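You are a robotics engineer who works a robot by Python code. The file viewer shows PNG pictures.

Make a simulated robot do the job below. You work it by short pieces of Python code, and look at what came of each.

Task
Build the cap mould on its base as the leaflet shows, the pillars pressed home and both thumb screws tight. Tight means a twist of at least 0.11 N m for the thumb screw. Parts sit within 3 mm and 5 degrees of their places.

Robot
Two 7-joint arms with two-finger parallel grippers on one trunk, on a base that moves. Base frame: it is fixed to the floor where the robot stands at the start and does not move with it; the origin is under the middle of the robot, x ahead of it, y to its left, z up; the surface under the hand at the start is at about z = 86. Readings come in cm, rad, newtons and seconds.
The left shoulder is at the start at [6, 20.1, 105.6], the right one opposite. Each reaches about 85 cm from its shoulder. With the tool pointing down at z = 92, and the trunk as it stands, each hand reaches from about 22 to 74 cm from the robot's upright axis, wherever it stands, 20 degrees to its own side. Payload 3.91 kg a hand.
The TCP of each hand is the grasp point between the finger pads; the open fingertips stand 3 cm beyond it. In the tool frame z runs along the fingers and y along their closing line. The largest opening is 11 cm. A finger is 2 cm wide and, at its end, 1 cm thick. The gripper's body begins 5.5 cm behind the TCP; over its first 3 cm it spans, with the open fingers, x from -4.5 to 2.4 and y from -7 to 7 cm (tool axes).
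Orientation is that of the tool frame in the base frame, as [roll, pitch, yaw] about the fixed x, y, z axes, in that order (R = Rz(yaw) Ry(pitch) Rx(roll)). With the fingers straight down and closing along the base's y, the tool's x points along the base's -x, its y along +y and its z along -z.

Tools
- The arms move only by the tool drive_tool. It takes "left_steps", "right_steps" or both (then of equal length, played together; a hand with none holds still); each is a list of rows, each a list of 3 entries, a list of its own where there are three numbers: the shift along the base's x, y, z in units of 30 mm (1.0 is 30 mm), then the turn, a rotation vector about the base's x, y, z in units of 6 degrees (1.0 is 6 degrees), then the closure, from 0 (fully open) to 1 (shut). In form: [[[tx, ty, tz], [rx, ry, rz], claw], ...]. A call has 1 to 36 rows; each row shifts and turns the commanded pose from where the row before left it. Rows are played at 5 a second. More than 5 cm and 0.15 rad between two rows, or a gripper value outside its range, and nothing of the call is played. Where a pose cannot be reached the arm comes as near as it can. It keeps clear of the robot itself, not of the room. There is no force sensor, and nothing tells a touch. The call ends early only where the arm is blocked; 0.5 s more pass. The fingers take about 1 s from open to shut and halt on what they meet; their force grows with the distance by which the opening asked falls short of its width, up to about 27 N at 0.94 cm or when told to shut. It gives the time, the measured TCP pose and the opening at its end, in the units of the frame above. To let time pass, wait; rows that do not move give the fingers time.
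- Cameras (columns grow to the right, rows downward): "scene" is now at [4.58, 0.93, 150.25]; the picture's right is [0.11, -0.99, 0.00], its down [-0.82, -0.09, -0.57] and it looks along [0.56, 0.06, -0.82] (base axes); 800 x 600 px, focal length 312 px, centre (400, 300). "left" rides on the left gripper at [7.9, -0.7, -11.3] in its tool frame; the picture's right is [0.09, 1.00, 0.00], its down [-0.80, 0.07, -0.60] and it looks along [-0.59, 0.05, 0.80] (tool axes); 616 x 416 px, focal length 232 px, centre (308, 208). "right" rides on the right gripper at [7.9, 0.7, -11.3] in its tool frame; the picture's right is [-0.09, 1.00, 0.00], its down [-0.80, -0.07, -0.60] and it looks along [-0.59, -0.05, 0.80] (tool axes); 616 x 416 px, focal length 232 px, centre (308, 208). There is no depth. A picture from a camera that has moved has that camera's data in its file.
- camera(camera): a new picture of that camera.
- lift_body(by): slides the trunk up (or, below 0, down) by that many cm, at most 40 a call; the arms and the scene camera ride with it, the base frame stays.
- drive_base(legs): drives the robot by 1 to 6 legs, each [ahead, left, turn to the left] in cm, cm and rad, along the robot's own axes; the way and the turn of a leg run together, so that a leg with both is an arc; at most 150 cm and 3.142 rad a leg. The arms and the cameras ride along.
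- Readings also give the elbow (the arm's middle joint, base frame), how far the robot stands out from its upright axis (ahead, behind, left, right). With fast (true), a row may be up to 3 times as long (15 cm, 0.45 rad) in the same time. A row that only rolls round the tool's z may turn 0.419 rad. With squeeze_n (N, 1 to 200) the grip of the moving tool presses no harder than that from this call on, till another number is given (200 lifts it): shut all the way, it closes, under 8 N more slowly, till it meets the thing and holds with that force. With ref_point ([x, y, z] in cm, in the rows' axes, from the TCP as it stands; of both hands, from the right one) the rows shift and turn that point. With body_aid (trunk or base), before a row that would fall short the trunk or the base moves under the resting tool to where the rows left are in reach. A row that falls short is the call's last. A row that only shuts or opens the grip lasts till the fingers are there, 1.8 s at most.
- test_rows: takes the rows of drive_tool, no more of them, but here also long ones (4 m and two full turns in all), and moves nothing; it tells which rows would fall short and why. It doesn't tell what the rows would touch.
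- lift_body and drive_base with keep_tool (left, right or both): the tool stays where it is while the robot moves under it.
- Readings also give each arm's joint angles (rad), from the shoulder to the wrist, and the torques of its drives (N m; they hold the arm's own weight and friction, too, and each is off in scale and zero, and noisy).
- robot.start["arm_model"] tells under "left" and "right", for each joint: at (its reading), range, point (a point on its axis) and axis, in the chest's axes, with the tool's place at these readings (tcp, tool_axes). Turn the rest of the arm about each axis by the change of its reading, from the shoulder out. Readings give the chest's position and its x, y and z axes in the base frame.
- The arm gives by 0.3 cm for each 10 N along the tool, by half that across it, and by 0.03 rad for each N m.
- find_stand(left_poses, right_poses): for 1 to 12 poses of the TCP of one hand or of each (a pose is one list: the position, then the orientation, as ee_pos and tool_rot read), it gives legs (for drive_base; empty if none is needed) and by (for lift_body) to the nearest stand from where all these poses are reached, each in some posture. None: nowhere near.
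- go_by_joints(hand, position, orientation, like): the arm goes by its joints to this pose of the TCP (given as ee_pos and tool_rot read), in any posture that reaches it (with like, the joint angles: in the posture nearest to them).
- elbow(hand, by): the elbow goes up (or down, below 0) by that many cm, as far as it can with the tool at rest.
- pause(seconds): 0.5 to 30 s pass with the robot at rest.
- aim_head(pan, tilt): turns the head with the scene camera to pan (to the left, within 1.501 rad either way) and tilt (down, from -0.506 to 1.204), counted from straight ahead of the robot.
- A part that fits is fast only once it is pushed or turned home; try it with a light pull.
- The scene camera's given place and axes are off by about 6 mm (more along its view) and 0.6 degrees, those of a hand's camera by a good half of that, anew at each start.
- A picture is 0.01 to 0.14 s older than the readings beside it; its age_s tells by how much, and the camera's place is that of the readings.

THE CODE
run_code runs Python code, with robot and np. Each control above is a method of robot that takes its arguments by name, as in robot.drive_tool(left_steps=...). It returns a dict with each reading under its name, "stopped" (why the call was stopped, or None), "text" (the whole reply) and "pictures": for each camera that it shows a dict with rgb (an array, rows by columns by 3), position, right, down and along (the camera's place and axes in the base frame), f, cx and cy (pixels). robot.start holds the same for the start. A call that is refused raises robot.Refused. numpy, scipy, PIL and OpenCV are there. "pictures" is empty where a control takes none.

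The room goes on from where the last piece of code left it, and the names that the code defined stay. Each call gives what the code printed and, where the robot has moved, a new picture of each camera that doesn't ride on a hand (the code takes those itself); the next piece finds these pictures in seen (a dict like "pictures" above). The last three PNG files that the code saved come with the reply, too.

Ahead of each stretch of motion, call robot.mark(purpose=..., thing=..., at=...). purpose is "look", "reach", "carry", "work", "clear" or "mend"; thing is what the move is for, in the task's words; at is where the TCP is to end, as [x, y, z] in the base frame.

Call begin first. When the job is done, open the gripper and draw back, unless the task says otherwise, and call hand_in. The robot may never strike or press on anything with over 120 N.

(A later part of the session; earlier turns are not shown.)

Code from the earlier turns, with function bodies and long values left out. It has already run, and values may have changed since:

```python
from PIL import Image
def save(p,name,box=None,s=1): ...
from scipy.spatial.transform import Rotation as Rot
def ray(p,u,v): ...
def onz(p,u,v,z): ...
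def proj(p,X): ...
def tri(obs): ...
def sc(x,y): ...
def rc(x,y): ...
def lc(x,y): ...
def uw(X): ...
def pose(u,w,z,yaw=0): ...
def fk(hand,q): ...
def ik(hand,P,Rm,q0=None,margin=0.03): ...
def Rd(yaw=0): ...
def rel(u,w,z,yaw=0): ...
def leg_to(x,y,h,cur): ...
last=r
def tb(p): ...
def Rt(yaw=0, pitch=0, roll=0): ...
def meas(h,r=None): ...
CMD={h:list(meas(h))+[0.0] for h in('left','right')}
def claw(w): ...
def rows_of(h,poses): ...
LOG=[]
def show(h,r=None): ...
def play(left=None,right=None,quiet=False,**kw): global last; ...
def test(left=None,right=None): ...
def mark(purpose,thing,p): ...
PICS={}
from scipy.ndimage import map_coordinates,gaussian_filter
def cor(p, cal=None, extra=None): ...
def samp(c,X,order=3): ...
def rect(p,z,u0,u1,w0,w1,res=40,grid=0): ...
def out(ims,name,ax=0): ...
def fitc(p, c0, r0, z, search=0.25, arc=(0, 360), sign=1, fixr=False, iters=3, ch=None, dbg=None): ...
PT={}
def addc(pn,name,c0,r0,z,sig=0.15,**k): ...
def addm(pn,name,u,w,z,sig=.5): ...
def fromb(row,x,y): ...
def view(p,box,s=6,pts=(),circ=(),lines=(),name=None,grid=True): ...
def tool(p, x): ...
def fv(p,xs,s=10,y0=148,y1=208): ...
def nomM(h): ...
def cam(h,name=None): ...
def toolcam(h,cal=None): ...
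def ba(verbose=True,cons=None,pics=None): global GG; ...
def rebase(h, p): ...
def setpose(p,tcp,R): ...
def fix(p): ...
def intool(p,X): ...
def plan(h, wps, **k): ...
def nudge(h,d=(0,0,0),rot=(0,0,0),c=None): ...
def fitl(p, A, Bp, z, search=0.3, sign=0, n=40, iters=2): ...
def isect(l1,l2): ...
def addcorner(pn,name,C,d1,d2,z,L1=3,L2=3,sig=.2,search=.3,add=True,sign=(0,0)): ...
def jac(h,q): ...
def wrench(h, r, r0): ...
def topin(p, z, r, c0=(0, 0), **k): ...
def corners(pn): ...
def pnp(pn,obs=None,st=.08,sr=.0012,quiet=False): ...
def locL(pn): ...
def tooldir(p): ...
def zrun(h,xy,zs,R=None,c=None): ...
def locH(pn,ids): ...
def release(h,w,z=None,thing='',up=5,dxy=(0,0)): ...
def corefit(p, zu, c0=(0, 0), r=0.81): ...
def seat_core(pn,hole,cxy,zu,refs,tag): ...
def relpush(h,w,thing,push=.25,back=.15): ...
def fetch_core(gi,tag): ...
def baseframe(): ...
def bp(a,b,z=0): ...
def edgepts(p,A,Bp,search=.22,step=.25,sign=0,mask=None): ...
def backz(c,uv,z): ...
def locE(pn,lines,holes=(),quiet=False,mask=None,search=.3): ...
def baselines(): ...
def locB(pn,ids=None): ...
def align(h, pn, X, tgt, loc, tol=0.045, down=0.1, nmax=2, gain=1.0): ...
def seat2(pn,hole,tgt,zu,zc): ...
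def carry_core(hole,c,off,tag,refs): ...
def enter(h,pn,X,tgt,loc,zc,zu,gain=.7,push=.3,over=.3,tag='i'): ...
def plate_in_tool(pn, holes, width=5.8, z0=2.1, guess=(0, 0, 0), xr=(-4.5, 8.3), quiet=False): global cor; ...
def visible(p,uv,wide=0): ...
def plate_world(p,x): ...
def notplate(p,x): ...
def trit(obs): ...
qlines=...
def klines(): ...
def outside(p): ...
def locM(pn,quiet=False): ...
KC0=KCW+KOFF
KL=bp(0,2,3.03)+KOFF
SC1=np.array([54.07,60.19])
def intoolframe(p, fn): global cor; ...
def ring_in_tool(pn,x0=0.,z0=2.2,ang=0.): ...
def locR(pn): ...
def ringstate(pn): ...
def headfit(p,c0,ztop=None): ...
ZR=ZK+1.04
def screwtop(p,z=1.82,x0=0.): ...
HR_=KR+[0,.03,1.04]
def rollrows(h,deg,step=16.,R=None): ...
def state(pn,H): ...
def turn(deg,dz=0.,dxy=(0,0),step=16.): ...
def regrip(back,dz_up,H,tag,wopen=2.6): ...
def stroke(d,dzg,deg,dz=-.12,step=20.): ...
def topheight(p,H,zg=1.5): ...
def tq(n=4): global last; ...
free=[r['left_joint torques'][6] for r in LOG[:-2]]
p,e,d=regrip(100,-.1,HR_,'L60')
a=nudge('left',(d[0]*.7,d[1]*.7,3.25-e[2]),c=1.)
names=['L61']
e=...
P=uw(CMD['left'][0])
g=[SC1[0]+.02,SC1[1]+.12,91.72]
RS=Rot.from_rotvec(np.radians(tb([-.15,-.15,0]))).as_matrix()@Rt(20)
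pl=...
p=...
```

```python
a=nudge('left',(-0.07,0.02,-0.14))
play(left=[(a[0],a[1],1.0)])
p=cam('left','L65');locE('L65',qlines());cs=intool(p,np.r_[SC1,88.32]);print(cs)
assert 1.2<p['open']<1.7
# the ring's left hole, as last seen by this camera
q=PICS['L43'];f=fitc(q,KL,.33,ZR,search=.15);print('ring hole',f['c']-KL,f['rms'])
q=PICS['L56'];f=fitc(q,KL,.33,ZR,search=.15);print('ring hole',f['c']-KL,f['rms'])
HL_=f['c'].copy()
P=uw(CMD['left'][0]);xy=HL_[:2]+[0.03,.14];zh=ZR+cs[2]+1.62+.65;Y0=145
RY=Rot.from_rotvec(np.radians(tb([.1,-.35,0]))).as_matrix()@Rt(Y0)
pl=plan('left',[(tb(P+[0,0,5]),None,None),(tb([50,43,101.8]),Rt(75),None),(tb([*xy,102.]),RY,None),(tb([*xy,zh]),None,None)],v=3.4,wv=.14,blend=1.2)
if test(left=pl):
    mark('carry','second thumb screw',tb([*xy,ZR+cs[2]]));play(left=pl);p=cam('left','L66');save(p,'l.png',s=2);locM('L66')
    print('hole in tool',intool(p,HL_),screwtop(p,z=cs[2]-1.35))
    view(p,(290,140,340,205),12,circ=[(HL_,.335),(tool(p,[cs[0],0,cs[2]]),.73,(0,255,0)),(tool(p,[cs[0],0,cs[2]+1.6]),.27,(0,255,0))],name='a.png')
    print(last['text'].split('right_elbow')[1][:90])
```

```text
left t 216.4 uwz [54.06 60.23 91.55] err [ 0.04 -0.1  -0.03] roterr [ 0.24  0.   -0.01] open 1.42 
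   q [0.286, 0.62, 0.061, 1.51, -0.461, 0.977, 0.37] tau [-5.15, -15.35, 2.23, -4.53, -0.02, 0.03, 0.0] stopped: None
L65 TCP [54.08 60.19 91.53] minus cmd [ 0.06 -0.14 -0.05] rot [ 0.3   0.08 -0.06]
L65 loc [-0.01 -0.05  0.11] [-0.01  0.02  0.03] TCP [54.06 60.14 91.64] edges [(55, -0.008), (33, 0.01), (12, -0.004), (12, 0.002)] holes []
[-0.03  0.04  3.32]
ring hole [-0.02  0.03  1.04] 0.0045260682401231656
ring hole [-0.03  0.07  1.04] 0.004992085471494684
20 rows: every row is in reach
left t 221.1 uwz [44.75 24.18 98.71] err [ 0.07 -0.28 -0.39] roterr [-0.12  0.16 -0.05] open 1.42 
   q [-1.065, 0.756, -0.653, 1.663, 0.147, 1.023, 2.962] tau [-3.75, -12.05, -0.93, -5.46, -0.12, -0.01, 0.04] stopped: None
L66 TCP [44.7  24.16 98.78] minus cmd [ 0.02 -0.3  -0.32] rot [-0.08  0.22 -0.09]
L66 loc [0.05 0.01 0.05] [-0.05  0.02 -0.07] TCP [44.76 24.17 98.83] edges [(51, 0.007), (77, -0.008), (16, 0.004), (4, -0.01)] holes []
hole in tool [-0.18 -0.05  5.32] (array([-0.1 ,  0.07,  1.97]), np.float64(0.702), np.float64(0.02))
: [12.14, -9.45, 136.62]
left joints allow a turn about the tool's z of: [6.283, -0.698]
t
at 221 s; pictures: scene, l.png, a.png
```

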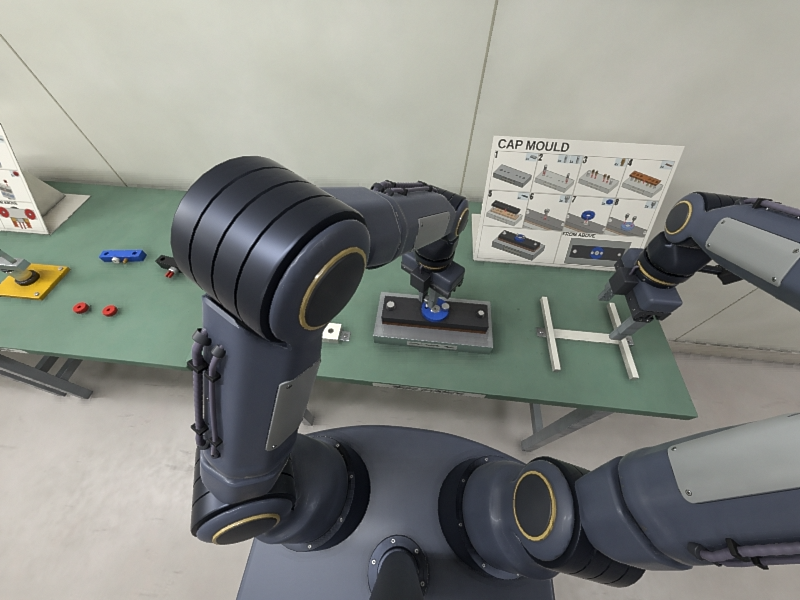

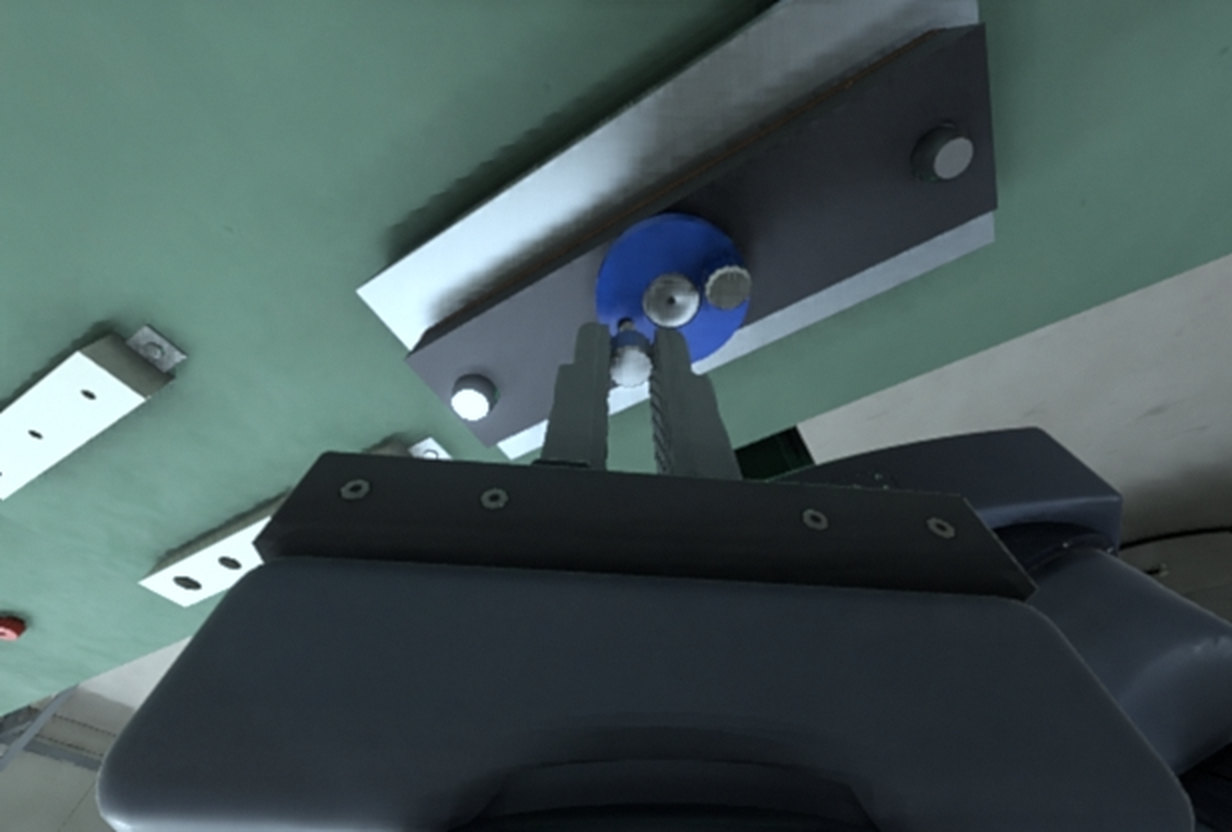

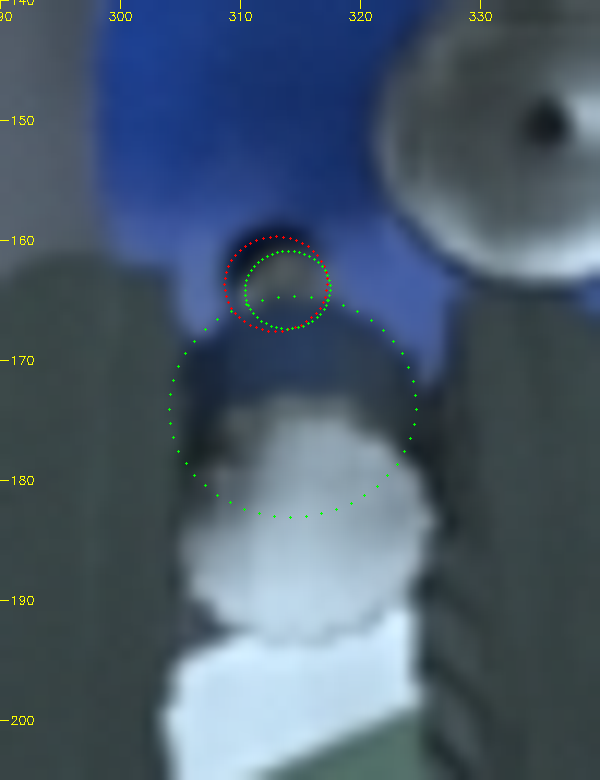

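```python
def locP(pn):
    p=PICS[pn];p['extra']=np.zeros(6);PT['t0']=PT['h0']+[0,0,4.06];PT['t5']=PT['h5']+[0,0,4.06];PT['sp']=KC0+[0,.03,.9]
    for it in range(2):
        obs={}
        for k,r_,sg in(('t0',.74,-1),('t5',.54,-1),('sp',.14,1)):
            uv=proj(cor(p),PT[k])
            if visible(p,uv[None])[0] or (k=='sp' and uv[1]<158):
                f=fitc(p,PT[k],r_,PT[k][2],search=.2 if k!='sp' else .12,sign=sg)
                if f and f['rms']<.03: obs[k]=(f['uv'],.15 if k!='sp' else .4)
        pnp(pn,obs,st=.15,quiet=it==0)
    print('   used',list(obs))
for n in('L43','L56','L66'):
    locM(n,quiet=True);print(n,'edges',tool(PICS[n],[0,0,0]));locP(n)
    f=fitc(PICS[n],HL_,.325,ZR,search=.15,**(dict(arc=(-110,10),fixr=True) if n=='L66' else {}));print('   hole',f['c']-KL,f['rms'],f['uv'],intool(PICS[n],f['c']))
view(PICS['L66'],(290,140,340,205),12,circ=[(f['c'],.325)],name='a.png');
```

```text
L43 edges [44.66 20.22 96.98]
L43 pnp [-0.   -0.08  0.03] [-0.02 -0.    0.05] max px 0.84 TCP [44.6  20.22 97.04]
   used ['t0', 'sp']
   hole [-0.05  0.03  1.04] 0.004600349284852728 [360.36 133.01] [3.08 2.64 3.53]
L56 edges [44.6  20.29 96.84]
L56 pnp [ 0.05 -0.12  0.05] [-0.01 -0.   -0.  ] max px 0.06 TCP [44.63 20.25 96.89]
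   used ['sp']
   hole [0.01 0.02 1.04] 0.005012210660151339 [343.62 121.18] [3.75 1.41 3.39]
L66 edges [44.76 24.17 98.83]
L66 pnp [ 0.04 -0.    0.08] [ 0.02 -0.    0.01] max px 0.46 TCP [44.74 24.16 98.86]
   used ['t0', 't5', 'sp']
   hole [0.01 0.01 1.04] 0.0030177493256452748 [313.24 162.62] [-0.1  -0.04  5.36]
at 221 s; pictures: a.png
```

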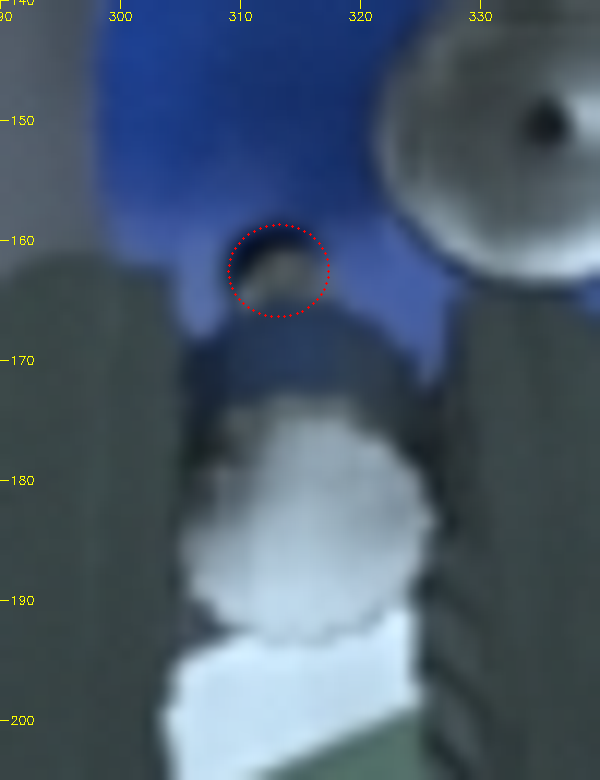

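```python
HL_=f['c'].copy();p=PICS['L66'];tg=np.array([0.,.015])
e=intool(p,HL_);d=tooldir(p)@[e[0]-tg[0],e[1]-tg[1],0]
play(left=[nudge('left',(d[0]*.9,d[1]*.9,-.22))],quiet=True)
p=cam('left','L67');locP('L67');e=intool(p,HL_);print('hole in tool',e)
ims=[view(p,(295,140,335,200),14,circ=[(HL_,.33)])]
if np.linalg.norm(e[:2]-tg)<.1:
    d=tooldir(p)@[e[0]-tg[0],e[1]-tg[1],0];P=uw(CMD['left'][0]);xy=P[:2]+d[:2]*.7;z0=P[2]-e[2];r0=last
    r=play(left=zrun('left',xy,z0+np.array([4.95,4.75,4.55])),quiet=True);p=cam('left','L68');locP('L68');e=intool(p,HL_);print('hole in tool',e,wrench('left',r,r0)[:3])
    ims.append(view(p,(295,140,335,200),14,circ=[(HL_,.33)]))
    if e[2]<4.7:
        d=tooldir(p)@[e[0]-tg[0],e[1]-tg[1],0];xy=xy+d[:2]*.6
        r=play(left=zrun('left',xy,z0+np.array([4.2,3.85,3.55,3.3])),quiet=True);p=cam('left','L69');locP('L69');e=intool(p,HL_);print('hole in tool',e,wrench('left',r,r0)[:3],topheight(p,HL_,1.66))
        ims.append(view(p,(295,140,335,200),14,circ=[(HL_,.73)]))
out(ims,'a.png',1)
```

```text
L67 TCP [44.7  24.3  98.67] minus cmd [ 0.07 -0.25 -0.2 ] rot [-0.1   0.19 -0.13]
L67 pnp [0.02 0.03 0.04] [ 0.03 -0.    0.01] max px 0.45 TCP [44.72 24.34 98.72]
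   used ['t0', 't5', 'sp']
hole in tool [0.02 0.08 5.21]
L68 TCP [44.69 24.25 98.17] minus cmd [ 0.07 -0.26 -0.05] rot [-0.1   0.14 -0.14]
L68 pnp [-0.03  0.02 -0.04] [ 0.02  0.   -0.  ] max px 0.43 TCP [44.66 24.28 98.13]
   used ['t0', 't5', 'sp']
hole in tool [0.03 0.   4.63] [-2.57 -0.44  1.1 ]
L69 TCP [44.64 24.35 97.07] minus cmd [-0.   -0.15  0.1 ] rot [-0.02  0.31 -0.14]
L69 pnp [ 0.04 -0.04  0.04] [-0. -0. -0.] max px 0.00 TCP [44.68 24.31 97.11]
   used ['t0', 't5']
hole in tool [0.04 0.04 3.6 ] [-3.45 -0.62  8.31] (np.float64(1.795), np.float64(0.012))
at 224 s; pictures: scene, a.png
```

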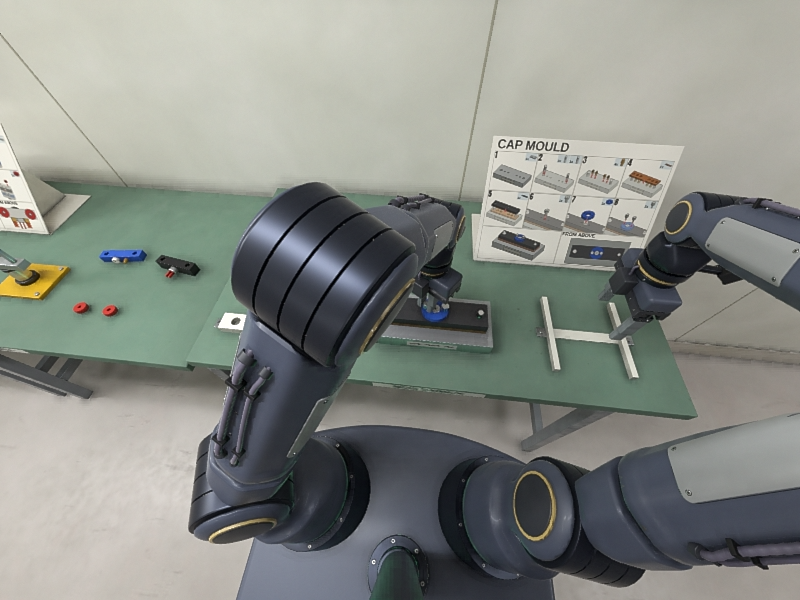

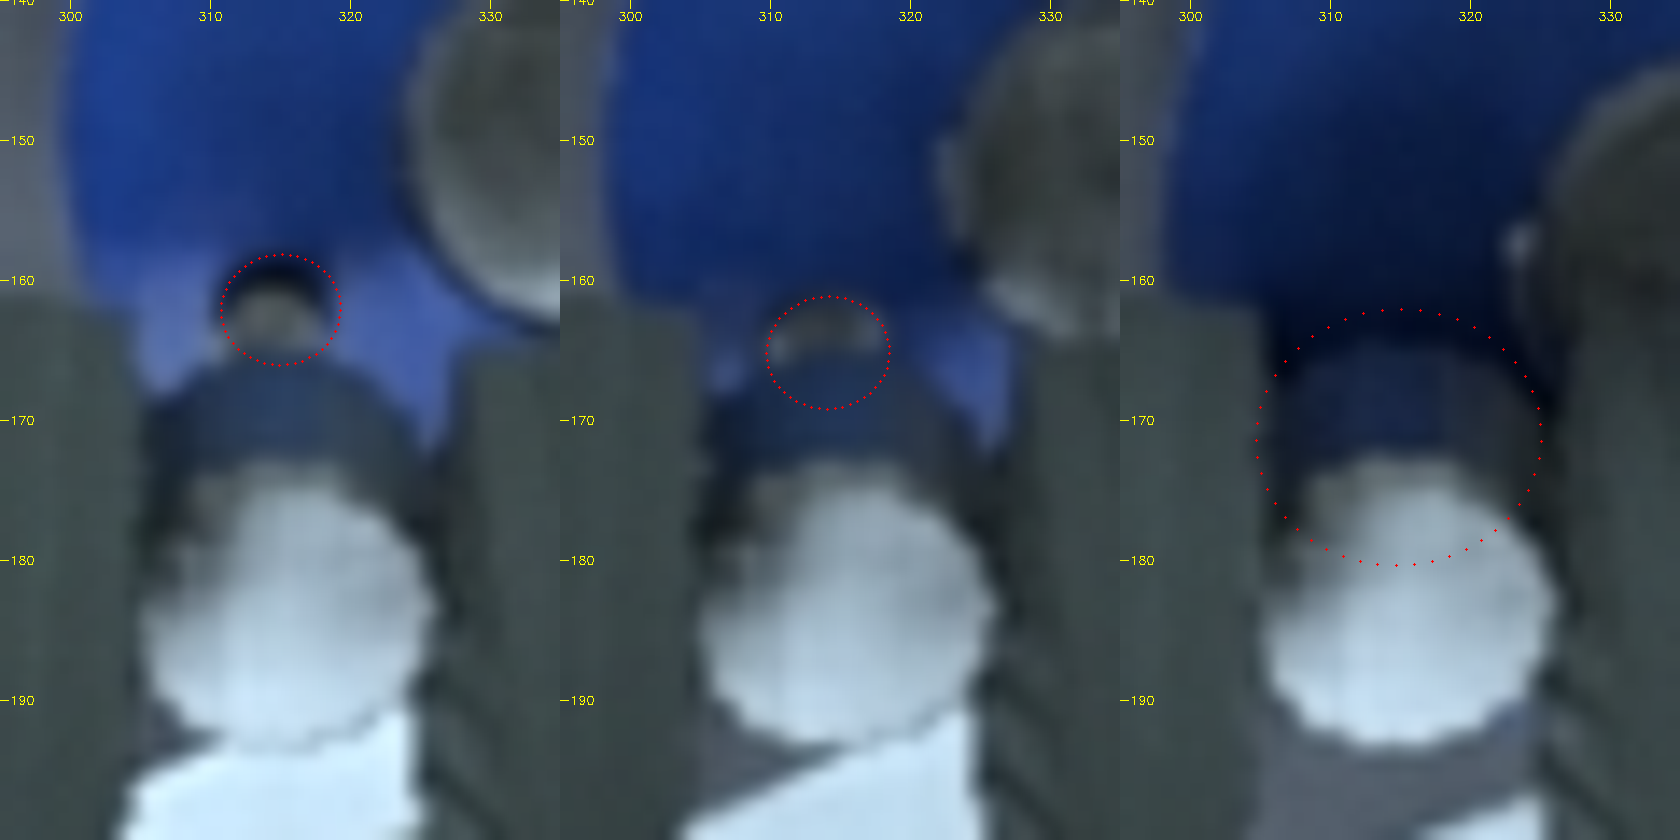

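```python
mark('work','second thumb screw',tb([*HL_[:2],ZR+3.25]))
r=turn(385,0,step=20);p,e=state('L70',HL_);print(topheight(p,HL_,1.58),r['left_joint angles'],r['text'].split('right_elbow')[1][:90]);show('left')
view(p,(295,150,335,200),12,circ=[(HL_,.73)],name='a.png');save(p,'l.png',s=2)
```

```text
21 rows: every row is in reach
L70 TCP [44.63 24.35 97.  ] minus cmd [-0.01 -0.15  0.03] rot [-0.13  0.08 -0.32]
  yaw 119.7 hole in tool [0.05 0.03 3.41] q7 -2.99 tau [-4.0, -11.85, 3.48, -2.76, -0.04, 0.22, 0.07] open 1.42 F [11.89 -7.61 -3.84]
(np.float64(1.65), np.float64(0.009)) [-0.089, 0.82, 0.749, 1.693, -0.848, 1.227, -2.99] : [11.87, -9.5, 136.9]
left joints allow a turn about the tool's z of: [0.175, -6.283]
tru
left t 228.2 uwz [44.54 24.33 97.09] err [-0.1  -0.17  0.12] roterr [-0.15  0.09 -0.26] open 1.42 
   q [-0.089, 0.82, 0.749, 1.693, -0.848, 1.227, -2.99] tau [-4.0, -11.85, 3.48, -2.76, -0.04, 0.22, 0.07] stopped: None
at 228 s; pictures: scene, a.png, l.png
```

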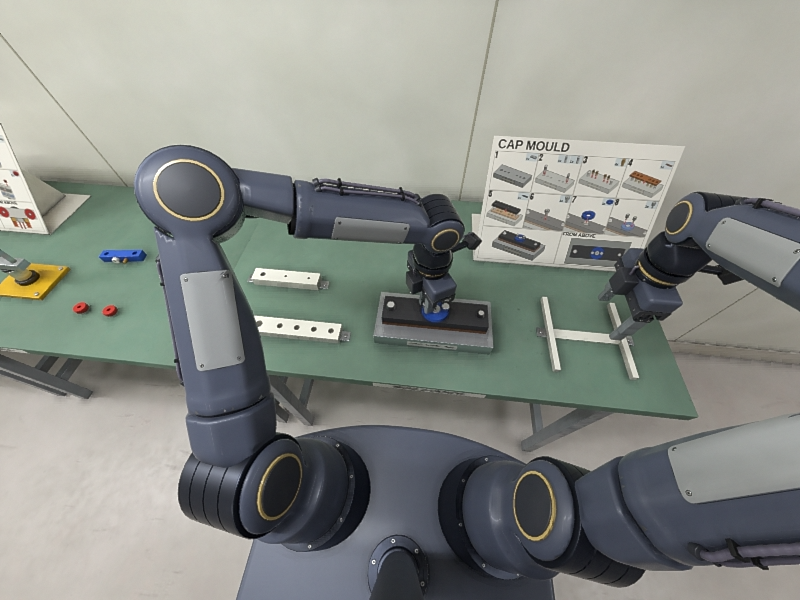

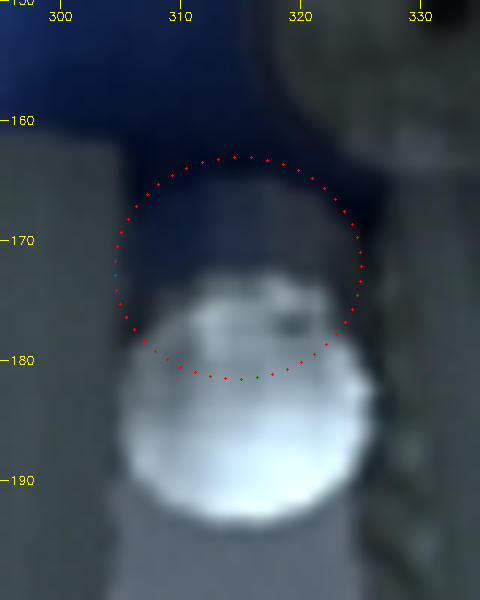

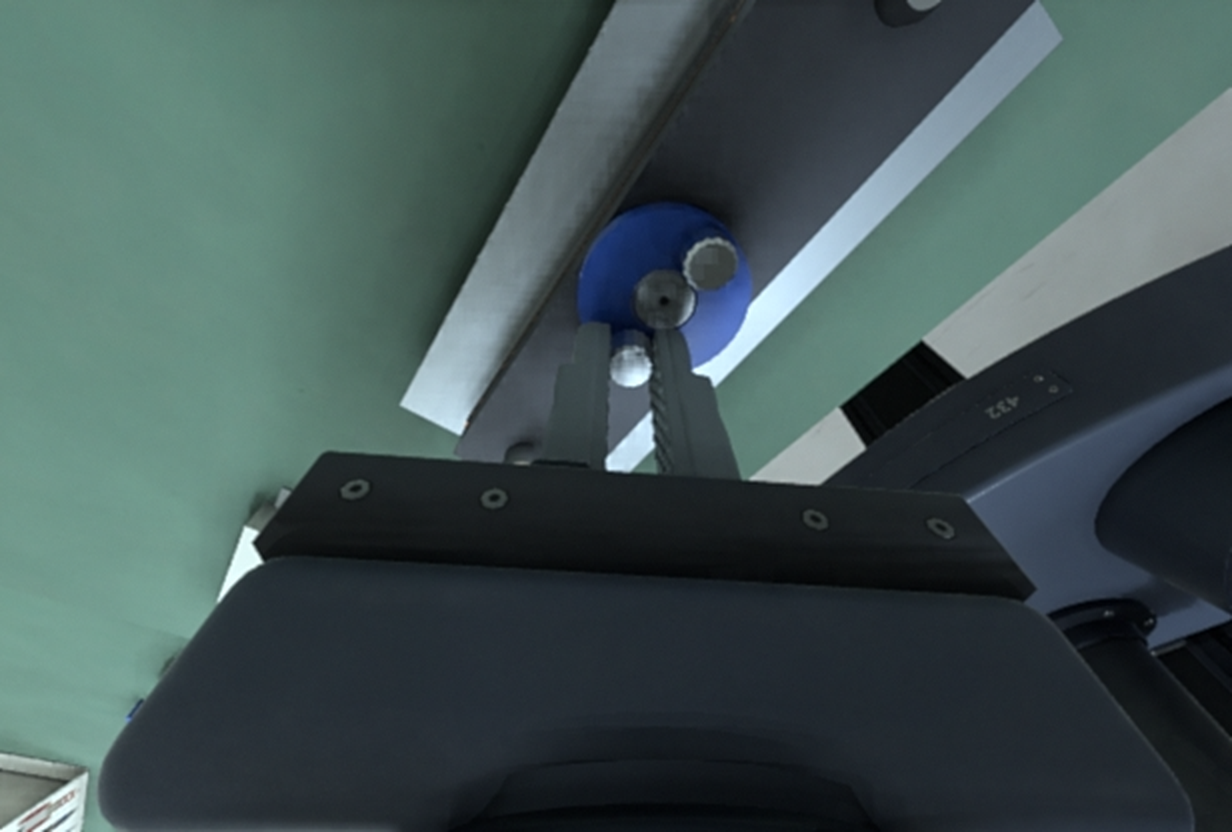

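```python
ims=[]
for k in (1,2):
    p,e,d=regrip(378,.2 if k==1 else .12,HL_,'L7%d'%(2*k-1));print('  top',topheight(p,HL_,1.6-.1*k))
    assert np.linalg.norm(e[:2])<.3
    r=stroke(d,3.42-e[2],378,-.12);p,e=state('L7%d'%(2*k),HL_);print('  top',topheight(p,HL_,1.6-.1*k))
    ims.append(view(p,(295,150,335,200),12,circ=[(HL_,.73)]))
    if last['left_joint torques'][6]<-.1 or last['stopped']: break
out(ims,'a.png',1)
```

```text
18 rows: every row is in reach
L71 TCP [44.44 24.5  96.93] minus cmd [-0.2  -0.01 -0.24] rot [-0.43  0.28  0.17]
  yaw 138.1 hole in tool [0.21 0.07 3.4 ] q7 2.733 tau [-3.66, -12.02, -1.21, -4.54, 0.05, -0.09, -0.01] open 2.59 F [ 3.13 -3.18  0.27]
  top (np.float64(1.593), np.float64(0.019))
21 rows: every row is in reach
L72 TCP [44.68 24.42 96.92] minus cmd [-0.04  0.05 -0.15] rot [ 0.04  0.45 -0.53]
  yaw 119.7 hole in tool [0.09 0.06 3.3 ] q7 -2.995 tau [-4.63, -14.16, 4.86, -5.71, -0.62, -0.47, 0.01] open 1.4 F [ 6.64 -5.03 -9.84]
  top (np.float64(1.542), np.float64(0.009))
18 rows: every row is in reach
L73 TCP [44.81 24.15 97.23] minus cmd [ 0.1  -0.22  0.04] rot [ 0.02  0.48 -0.01]
  yaw 138.0 hole in tool [-0.31  0.01  3.62] q7 2.742 tau [-4.2, -12.2, -1.83, -4.81, -0.11, 0.02, -0.03] open 2.6 F [ 3.97 -3.05 -1.85]
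  top (np.float64(1.464), np.float64(0.007))
Traceback (most recent call last):
  File "code90", line 5, in <module>
    assert np.linalg.norm(e[:2])<.3
           ^^^^^^^^^^^^^^^^^^^^^^^^
AssertionError
at 243 s; pictures: scene
```

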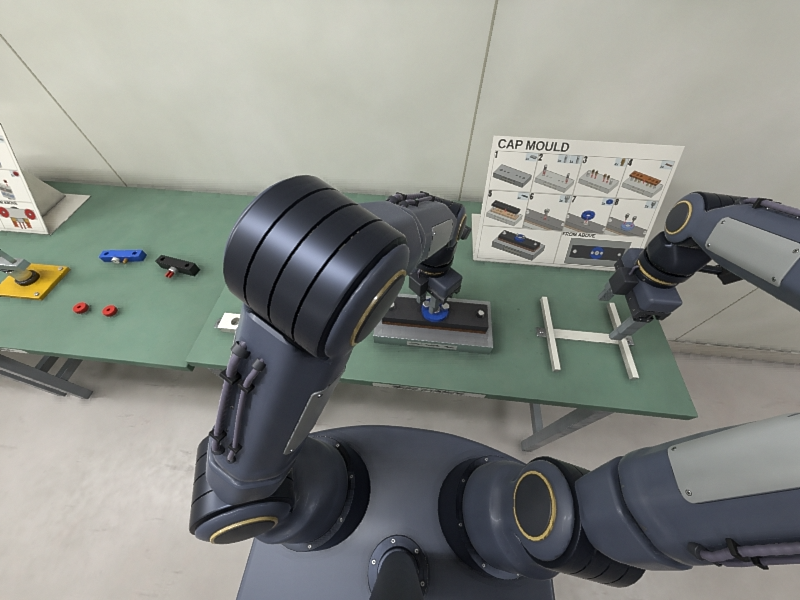

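```python
r=stroke(d,3.42-e[2],378,-.12);p,e=state('L74',HL_);print('  top',topheight(p,HL_,1.45))
ims.append(view(p,(295,150,335,200),12,circ=[(HL_,.73)]))
if last['left_joint torques'][6]>-.1:
    p,e,d=regrip(378,.12,HL_,'L75');print('  top',topheight(p,HL_,1.4));ims.append(view(p,(295,150,335,200),12,circ=[(HL_,.73)]))
out(ims,'a.png',1)
```

```text
21 rows: every row is in reach
L74 TCP [44.64 24.31 96.77] minus cmd [ 0.09 -0.19 -0.1 ] rot [-0.32  0.13  0.12]
  yaw 120.2 hole in tool [0.01 0.04 3.22] q7 -2.979 tau [-4.77, -13.87, 4.7, -2.46, 0.43, 0.58, 0.03] open 1.41 F [ 16.34 -10.24  -9.71]
  top (np.float64(1.411), np.float64(0.011))
18 rows: every row is in reach
L75 TCP [44.49 24.22 96.9 ] minus cmd [-0.06 -0.29 -0.09] rot [-0.08  0.66 -0.03]
  yaw 137.7 hole in tool [ 0.1  -0.07  3.4 ] q7 2.737 tau [-3.71, -11.57, -1.88, -4.6, 0.03, -0.08, -0.01] open 2.63 F [ 2.63 -2.82  0.16]
  top (np.float64(1.404), np.float64(0.006))
at 253 s; pictures: scene, a.png
```

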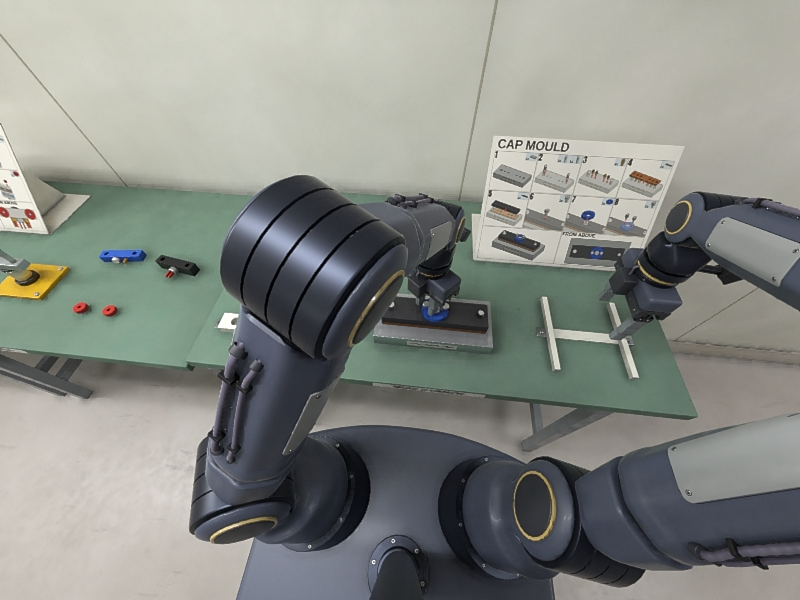

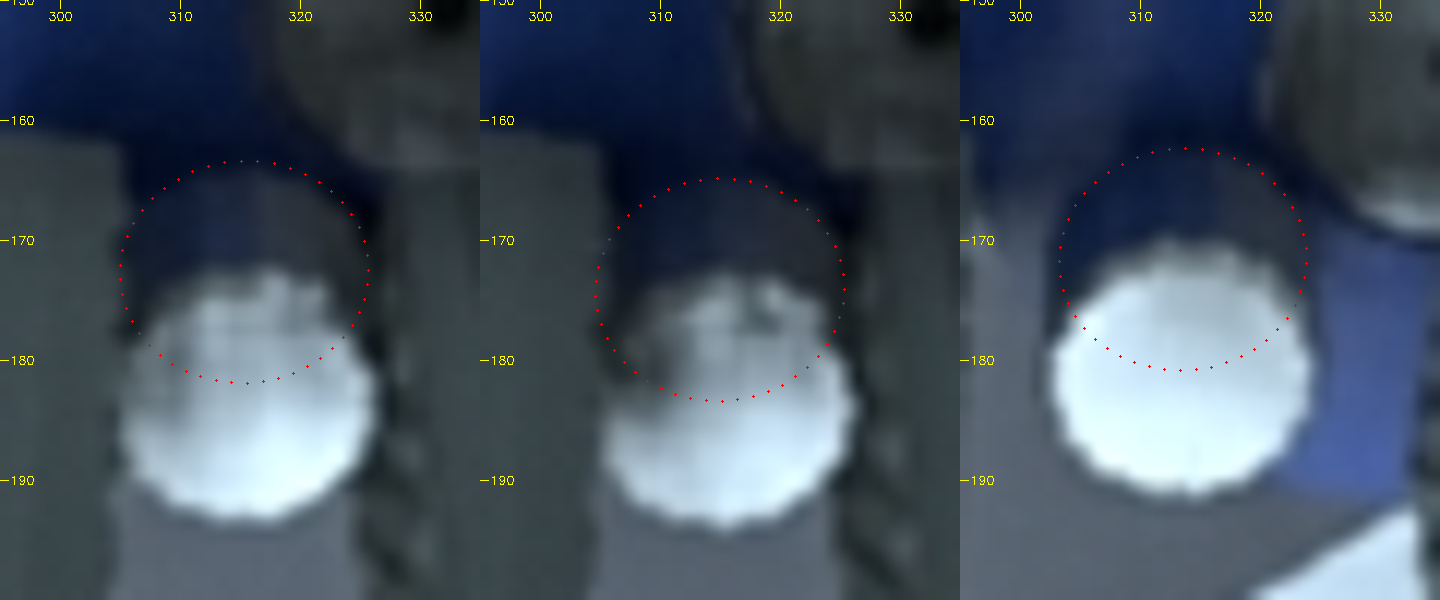

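```python
r=stroke(d,3.38-e[2],335,-.08);p,e=state('L76',HL_);print('  top',topheight(p,HL_,1.3));show('left');names=['L76']
r=turn(40,step=10);p,e=state('L77',HL_);print('  top',topheight(p,HL_,1.3));show('left');names.append('L77')
out([view(PICS[n],(298,155,332,200),14) for n in names],'a.png',1)
```

```text
19 rows: every row is in reach
L76 TCP [44.65 24.32 96.79] minus cmd [ 0.02 -0.17 -0.1 ] rot [-0.43  0.14 -0.32]
  yaw 162.6 hole in tool [-0.07  0.05  3.31] q7 -2.309 tau [-3.49, -12.83, 3.21, -3.11, -0.27, -0.07, -0.06] open 1.41 F [11.63 -9.54 -4.11]
  top (np.float64(1.253), np.float64(0.016))
left t 258.4 uwz [44.69 24.25 96.82] err [ 0.06 -0.24 -0.07] roterr [-0.51  0.12 -0.29] open 1.41 
   q [-0.173, 0.773, 0.613, 1.693, -0.756, 1.161, -2.309] tau [-3.49, -12.83, 3.21, -3.11, -0.27, -0.07, -0.06] stopped: None
5 rows: every row is in reach
L77 TCP [44.72 24.37 96.89] minus cmd [ 0.08 -0.13 -0.  ] rot [-0.27  0.21 -0.05]
  yaw 122.9 hole in tool [0.08 0.02 3.28] q7 -2.937 tau [-3.94, -13.04, 3.87, -3.06, -0.2, 0.12, -0.06] open 1.42 F [12.6  -9.62 -6.08]
  top (np.float64(1.323), np.float64(0.013))
left t 259.8 uwz [44.74 24.4  96.92] err [ 0.11 -0.09  0.03] roterr [-0.31  0.25  0.01] open 1.42 
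   q [-0.089, 0.819, 0.744, 1.696, -0.845, 1.22, -2.937] tau [-3.94, -13.04, 3.87, -3.06, -0.2, 0.12, -0.06] stopped: None
at 260 s; pictures: scene, a.png
```

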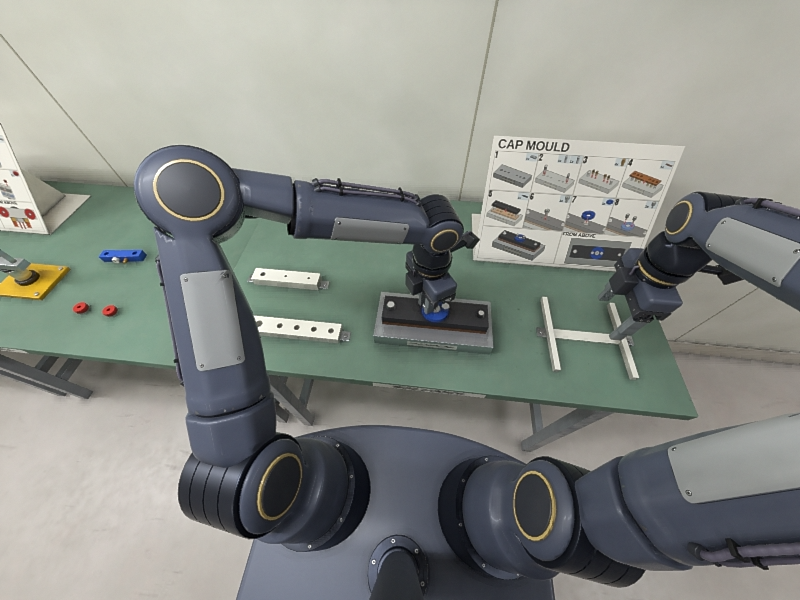

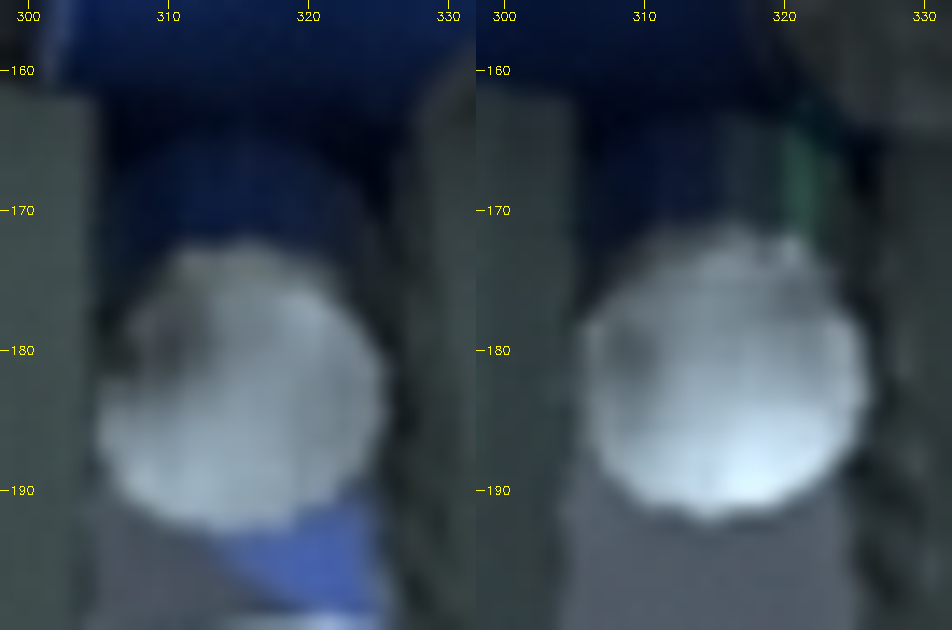

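```python
p,e,d=regrip(100,0.0,HL_,'L78');print(topheight(p,HL_,1.3))
a=nudge('left',(d[0]*.8,d[1]*.8,3.22-e[2]),c=1.);play(left=[a],quiet=True);p,e=state('L79',HL_);names=['L79']
for k in range(3):
    r=turn(25,step=9);n='L8%d'%k;p,e=state(n,HL_);show('left');names.append(n)
    if k>=1 and max(x['left_joint torques'][6] for x in LOG[-2:])<-.115: break
out([view(PICS[n],(298,155,332,200),11) for n in names],'a.png',1)
```

```text
6 rows: every row is in reach
L78 TCP [44.54 24.41 96.78] minus cmd [-0.09 -0.08 -0.11] rot [-0.23 -0.04 -0.09]
  yaw -137.0 hole in tool [-0.09  0.12  3.23] q7 -1.363 tau [-4.25, -13.14, 3.02, -4.02, -0.02, -0.07, -0.03] open 2.63 F [ 9.03 -5.5  -5.14]
(np.float64(1.149), np.float64(0.013))
L79 TCP [44.58 24.24 96.63] minus cmd [-0.07 -0.13 -0.25] rot [-0.21 -0.04 -0.19]
  yaw -137.1 hole in tool [0.02 0.03 3.17] q7 -1.361 tau [-4.32, -12.72, 2.94, -4.4, -0.08, 0.1, 0.06] open 1.42 F [ 7.   -3.55 -5.17]
4 rows: every row is in reach
L80 TCP [44.73 24.43 96.71] minus cmd [ 0.09  0.06 -0.17] rot [-0.2   0.12 -0.29]
  yaw -162.2 hole in tool [-0.1   0.02  3.2 ] q7 -1.758 tau [-5.22, -13.38, 3.9, -4.47, -0.1, 0.05, -0.06] open 1.38 F [ 8.66 -3.26 -7.5 ]
left t 264.3 uwz [44.72 24.42 96.75] err [ 0.08  0.05 -0.13] roterr [-0.28  0.05 -0.22] open 1.38 
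   q [-0.264, 0.737, 0.475, 1.695, -0.668, 1.108, -1.758] tau [-5.22, -13.38, 3.9, -4.47, -0.1, 0.05, -0.06] stopped: None
4 rows: every row is in reach
L81 TCP [44.72 24.32 96.68] minus cmd [ 0.07 -0.05 -0.2 ] rot [-0.07  0.24  0.05]
  yaw 173.1 hole in tool [-0.1   0.04  3.18] q7 -2.147 tau [-4.27, -12.66, 3.47, -3.51, -0.16, 0.15, -0.1] open 1.42 F [ 9.99 -6.27 -5.27]
left t 265.3 uwz [44.73 24.39 96.75] err [ 0.08  0.02 -0.13] roterr [-0.02  0.23  0.09] open 1.42 
   q [-0.204, 0.763, 0.564, 1.691, -0.728, 1.145, -2.147] tau [-4.27, -12.66, 3.47, -3.51, -0.16, 0.15, -0.1] stopped: None
4 rows: every row is in reach
L82 TCP [44.63 24.36 96.76] minus cmd [-0.01 -0.01 -0.12] rot [0.   0.38 0.12]
  yaw 148.1 hole in tool [-0.01  0.05  3.19] q7 -2.539 tau [-5.5, -13.67, 4.66, -3.94, 0.25, -0.25, -0.13] open 1.42 F [11.72 -5.33 -8.66]
left t 266.6 uwz [44.68 24.4  96.76] err [ 0.03  0.02 -0.12] roterr [0.04 0.4  0.22] open 1.42 
   q [-0.15, 0.791, 0.651, 1.691, -0.784, 1.183, -2.539] tau [-5.5, -13.67, 4.66, -3.94, 0.25, -0.25, -0.13] stopped: None
at 267 s; pictures: scene, a.png
```

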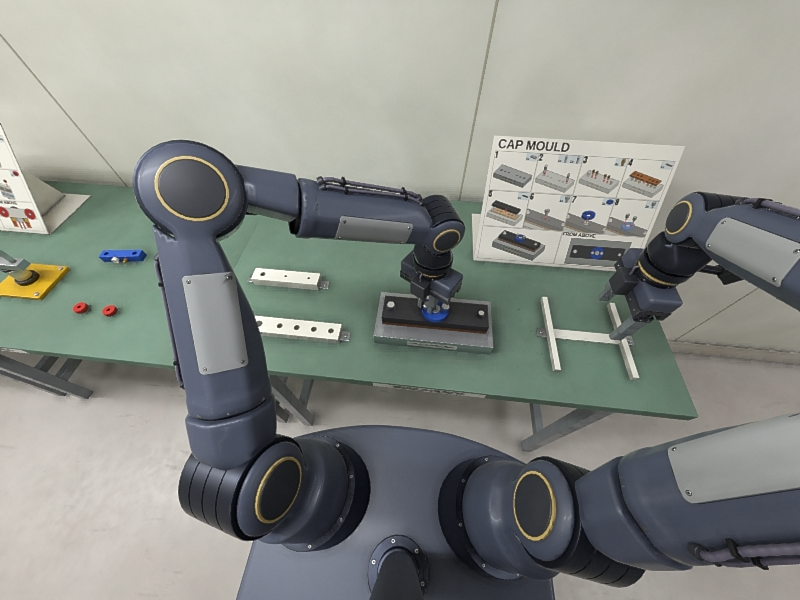

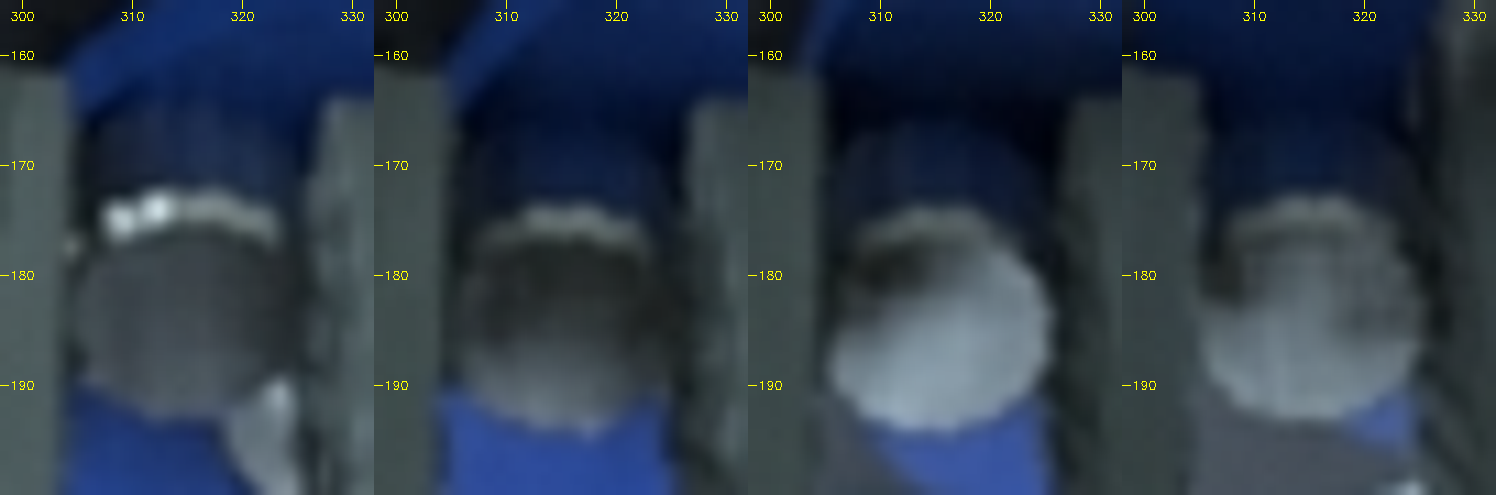

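```python
r=turn(22,step=6);p,e=state('L83',HL_);show('left')
def knurl(pn,H,z=1.27):
    # phase of the 16 or so knurls round the head's top edge, in the table frame
    p=PICS[pn];f=fitc(p,H,.7,H[2]+z,search=.15,sign=0);a=np.linspace(0,2*np.pi,240,endpoint=False)
    I=np.mean([samp(cor(p),f['c']+r_*np.c_[np.cos(a),np.sin(a),0*a]).sum(-1) for r_ in(.66,.7,.74)],0);I=I-gaussian_filter(I,7,mode='wrap');F=np.fft.rfft(I)
    return F
Fs={n:knurl(n,HL_) for n in('L76','L77','L78','L79','L80','L81','L82','L83')}
k=10+int(np.argmax(sum(np.abs(F[10:30]) for F in Fs.values())));print('knurls',k,'pitch',360/k)
for n,F in Fs.items(): print(n,'phase deg %.1f'%((-np.degrees(np.angle(F[k]))/k)%(360/k)),'amp %.0f'%abs(F[k]))
Fs={n:knurl(n,HR_) for n in('L54','L55','L56','L57','L58','L59','L60','L61','L62','L63','L66','L70','L74','L77')}
for n,F in Fs.items(): print('first',n,'phase deg %.1f'%((-np.degrees(np.angle(F[k]))/k)%(360/k)),'amp %.0f'%abs(F[k]))
```

```text
5 rows: every row is in reach
L83 TCP [44.74 24.35 96.76] minus cmd [ 0.09 -0.02 -0.12] rot [-0.06  0.49  0.13]
  yaw 126.0 hole in tool [-0.01  0.05  3.18] q7 -2.885 tau [-4.44, -12.62, 4.09, -3.48, -0.08, 0.17, -0.1] open 1.38 F [10.64 -6.84 -6.53]
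left t 268.0 uwz [44.72 24.34 96.81] err [ 0.08 -0.04 -0.07] roterr [-0.14  0.5   0.16] open 1.38 
   q [-0.093, 0.826, 0.744, 1.688, -0.845, 1.229, -2.885] tau [-4.44, -12.62, 4.09, -3.48, -0.08, 0.17, -0.1] stopped: None
knurls 16 pitch 22.5
L76 phase deg 5.6 amp 1383
L77 phase deg 13.2 amp 1690
L78 phase deg 18.1 amp 922
L79 phase deg 17.3 amp 1806
L80 phase deg 14.4 amp 459
L81 phase deg 6.3 amp 892
L82 phase deg 3.6 amp 421
L83 phase deg 5.8 amp 2330
first L54 phase deg 18.2 amp 3547
first L55 phase deg 18.8 amp 855
first L56 phase deg 5.6 amp 2279
first L57 phase deg 1.6 amp 272
first L58 phase deg 7.2 amp 3691
first L59 phase deg 16.5 amp 4404
first L60 phase deg 0.1 amp 620
first L61 phase deg 5.6 amp 314
first L62 phase deg 2.4 amp 398
first L63 phase deg 1.9 amp 462
first L66 phase deg 5.8 amp 810
first L70 phase deg 5.6 amp 725
first L74 phase deg 6.3 amp 880
first L77 phase deg 7.5 amp 786
at 268 s; pictures: scene
```

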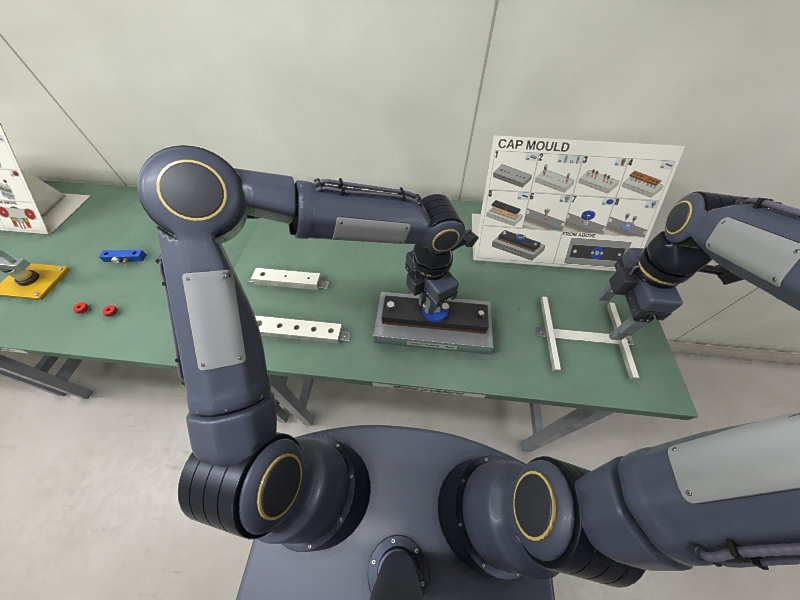

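```python
P=uw(CMD['left'][0]);mark('clear','second thumb screw',tb([P[0],P[1],104.]))
play(left=[(CMD['left'][0],CMD['left'][1],claw(2.8))],quiet=True)
pl=plan('left',[(tb([P[0],P[1],100.]),None,None),(tb([P[0]-.5,P[1]+1,104.]),Rt(140),0.)],v=3,blend=1)
if test(left=pl):
    play(left=pl);p=cam('left','L84');locM('L84');save(p,'l.png',s=2)
    for n,H in(('right screw',HR_),('left screw',HL_)): print(n,topheight(p,H,1.3))
    for n,H,r_ in(('thick pillar',PT['h0'],.74),('thin pillar',PT['h5'],.54)):
        f=fitc(p,H,r_,93.5,search=.15,sign=0);print(n,f['c']-H,f['r'])
    Image.fromarray(rect(p,ZR,37,53,7,38,45,2)).save('a.png')
```

```text
7 rows: every row is in reach
left t 270.6 uwz [ 44.28  25.43 103.9 ] err [ 0.13  0.06 -0.1 ] roterr [-0.06  0.43  0.03] open 11.0 
   q [-0.112, 0.688, 0.766, 1.616, -0.705, 1.365, -2.74] tau [-4.98, -12.81, 3.66, -4.64, -0.12, -0.1, 0.06] stopped: None
L84 TCP [ 44.29  25.37 103.92] minus cmd [ 0.14  0.   -0.08] rot [-0.14  0.4  -0.04]
L84 loc [ 0.05 -0.03 -0.08] [-0.01 -0.06 -0.04] TCP [ 44.35  25.34 103.83] edges [(101, -0.006), (71, 0.006), (14, -0.004), (5, 0.006)] holes []
right screw (np.float64(1.25), np.float64(0.01))
left screw (np.float64(1.306), np.float64(0.007))
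thick pillar [ 0.02 -0.07  4.06] 0.7537490031683262
thin pillar [-0.    0.02  4.06] 0.56598671258963
at 271 s; pictures: scene, l.png, a.png
```

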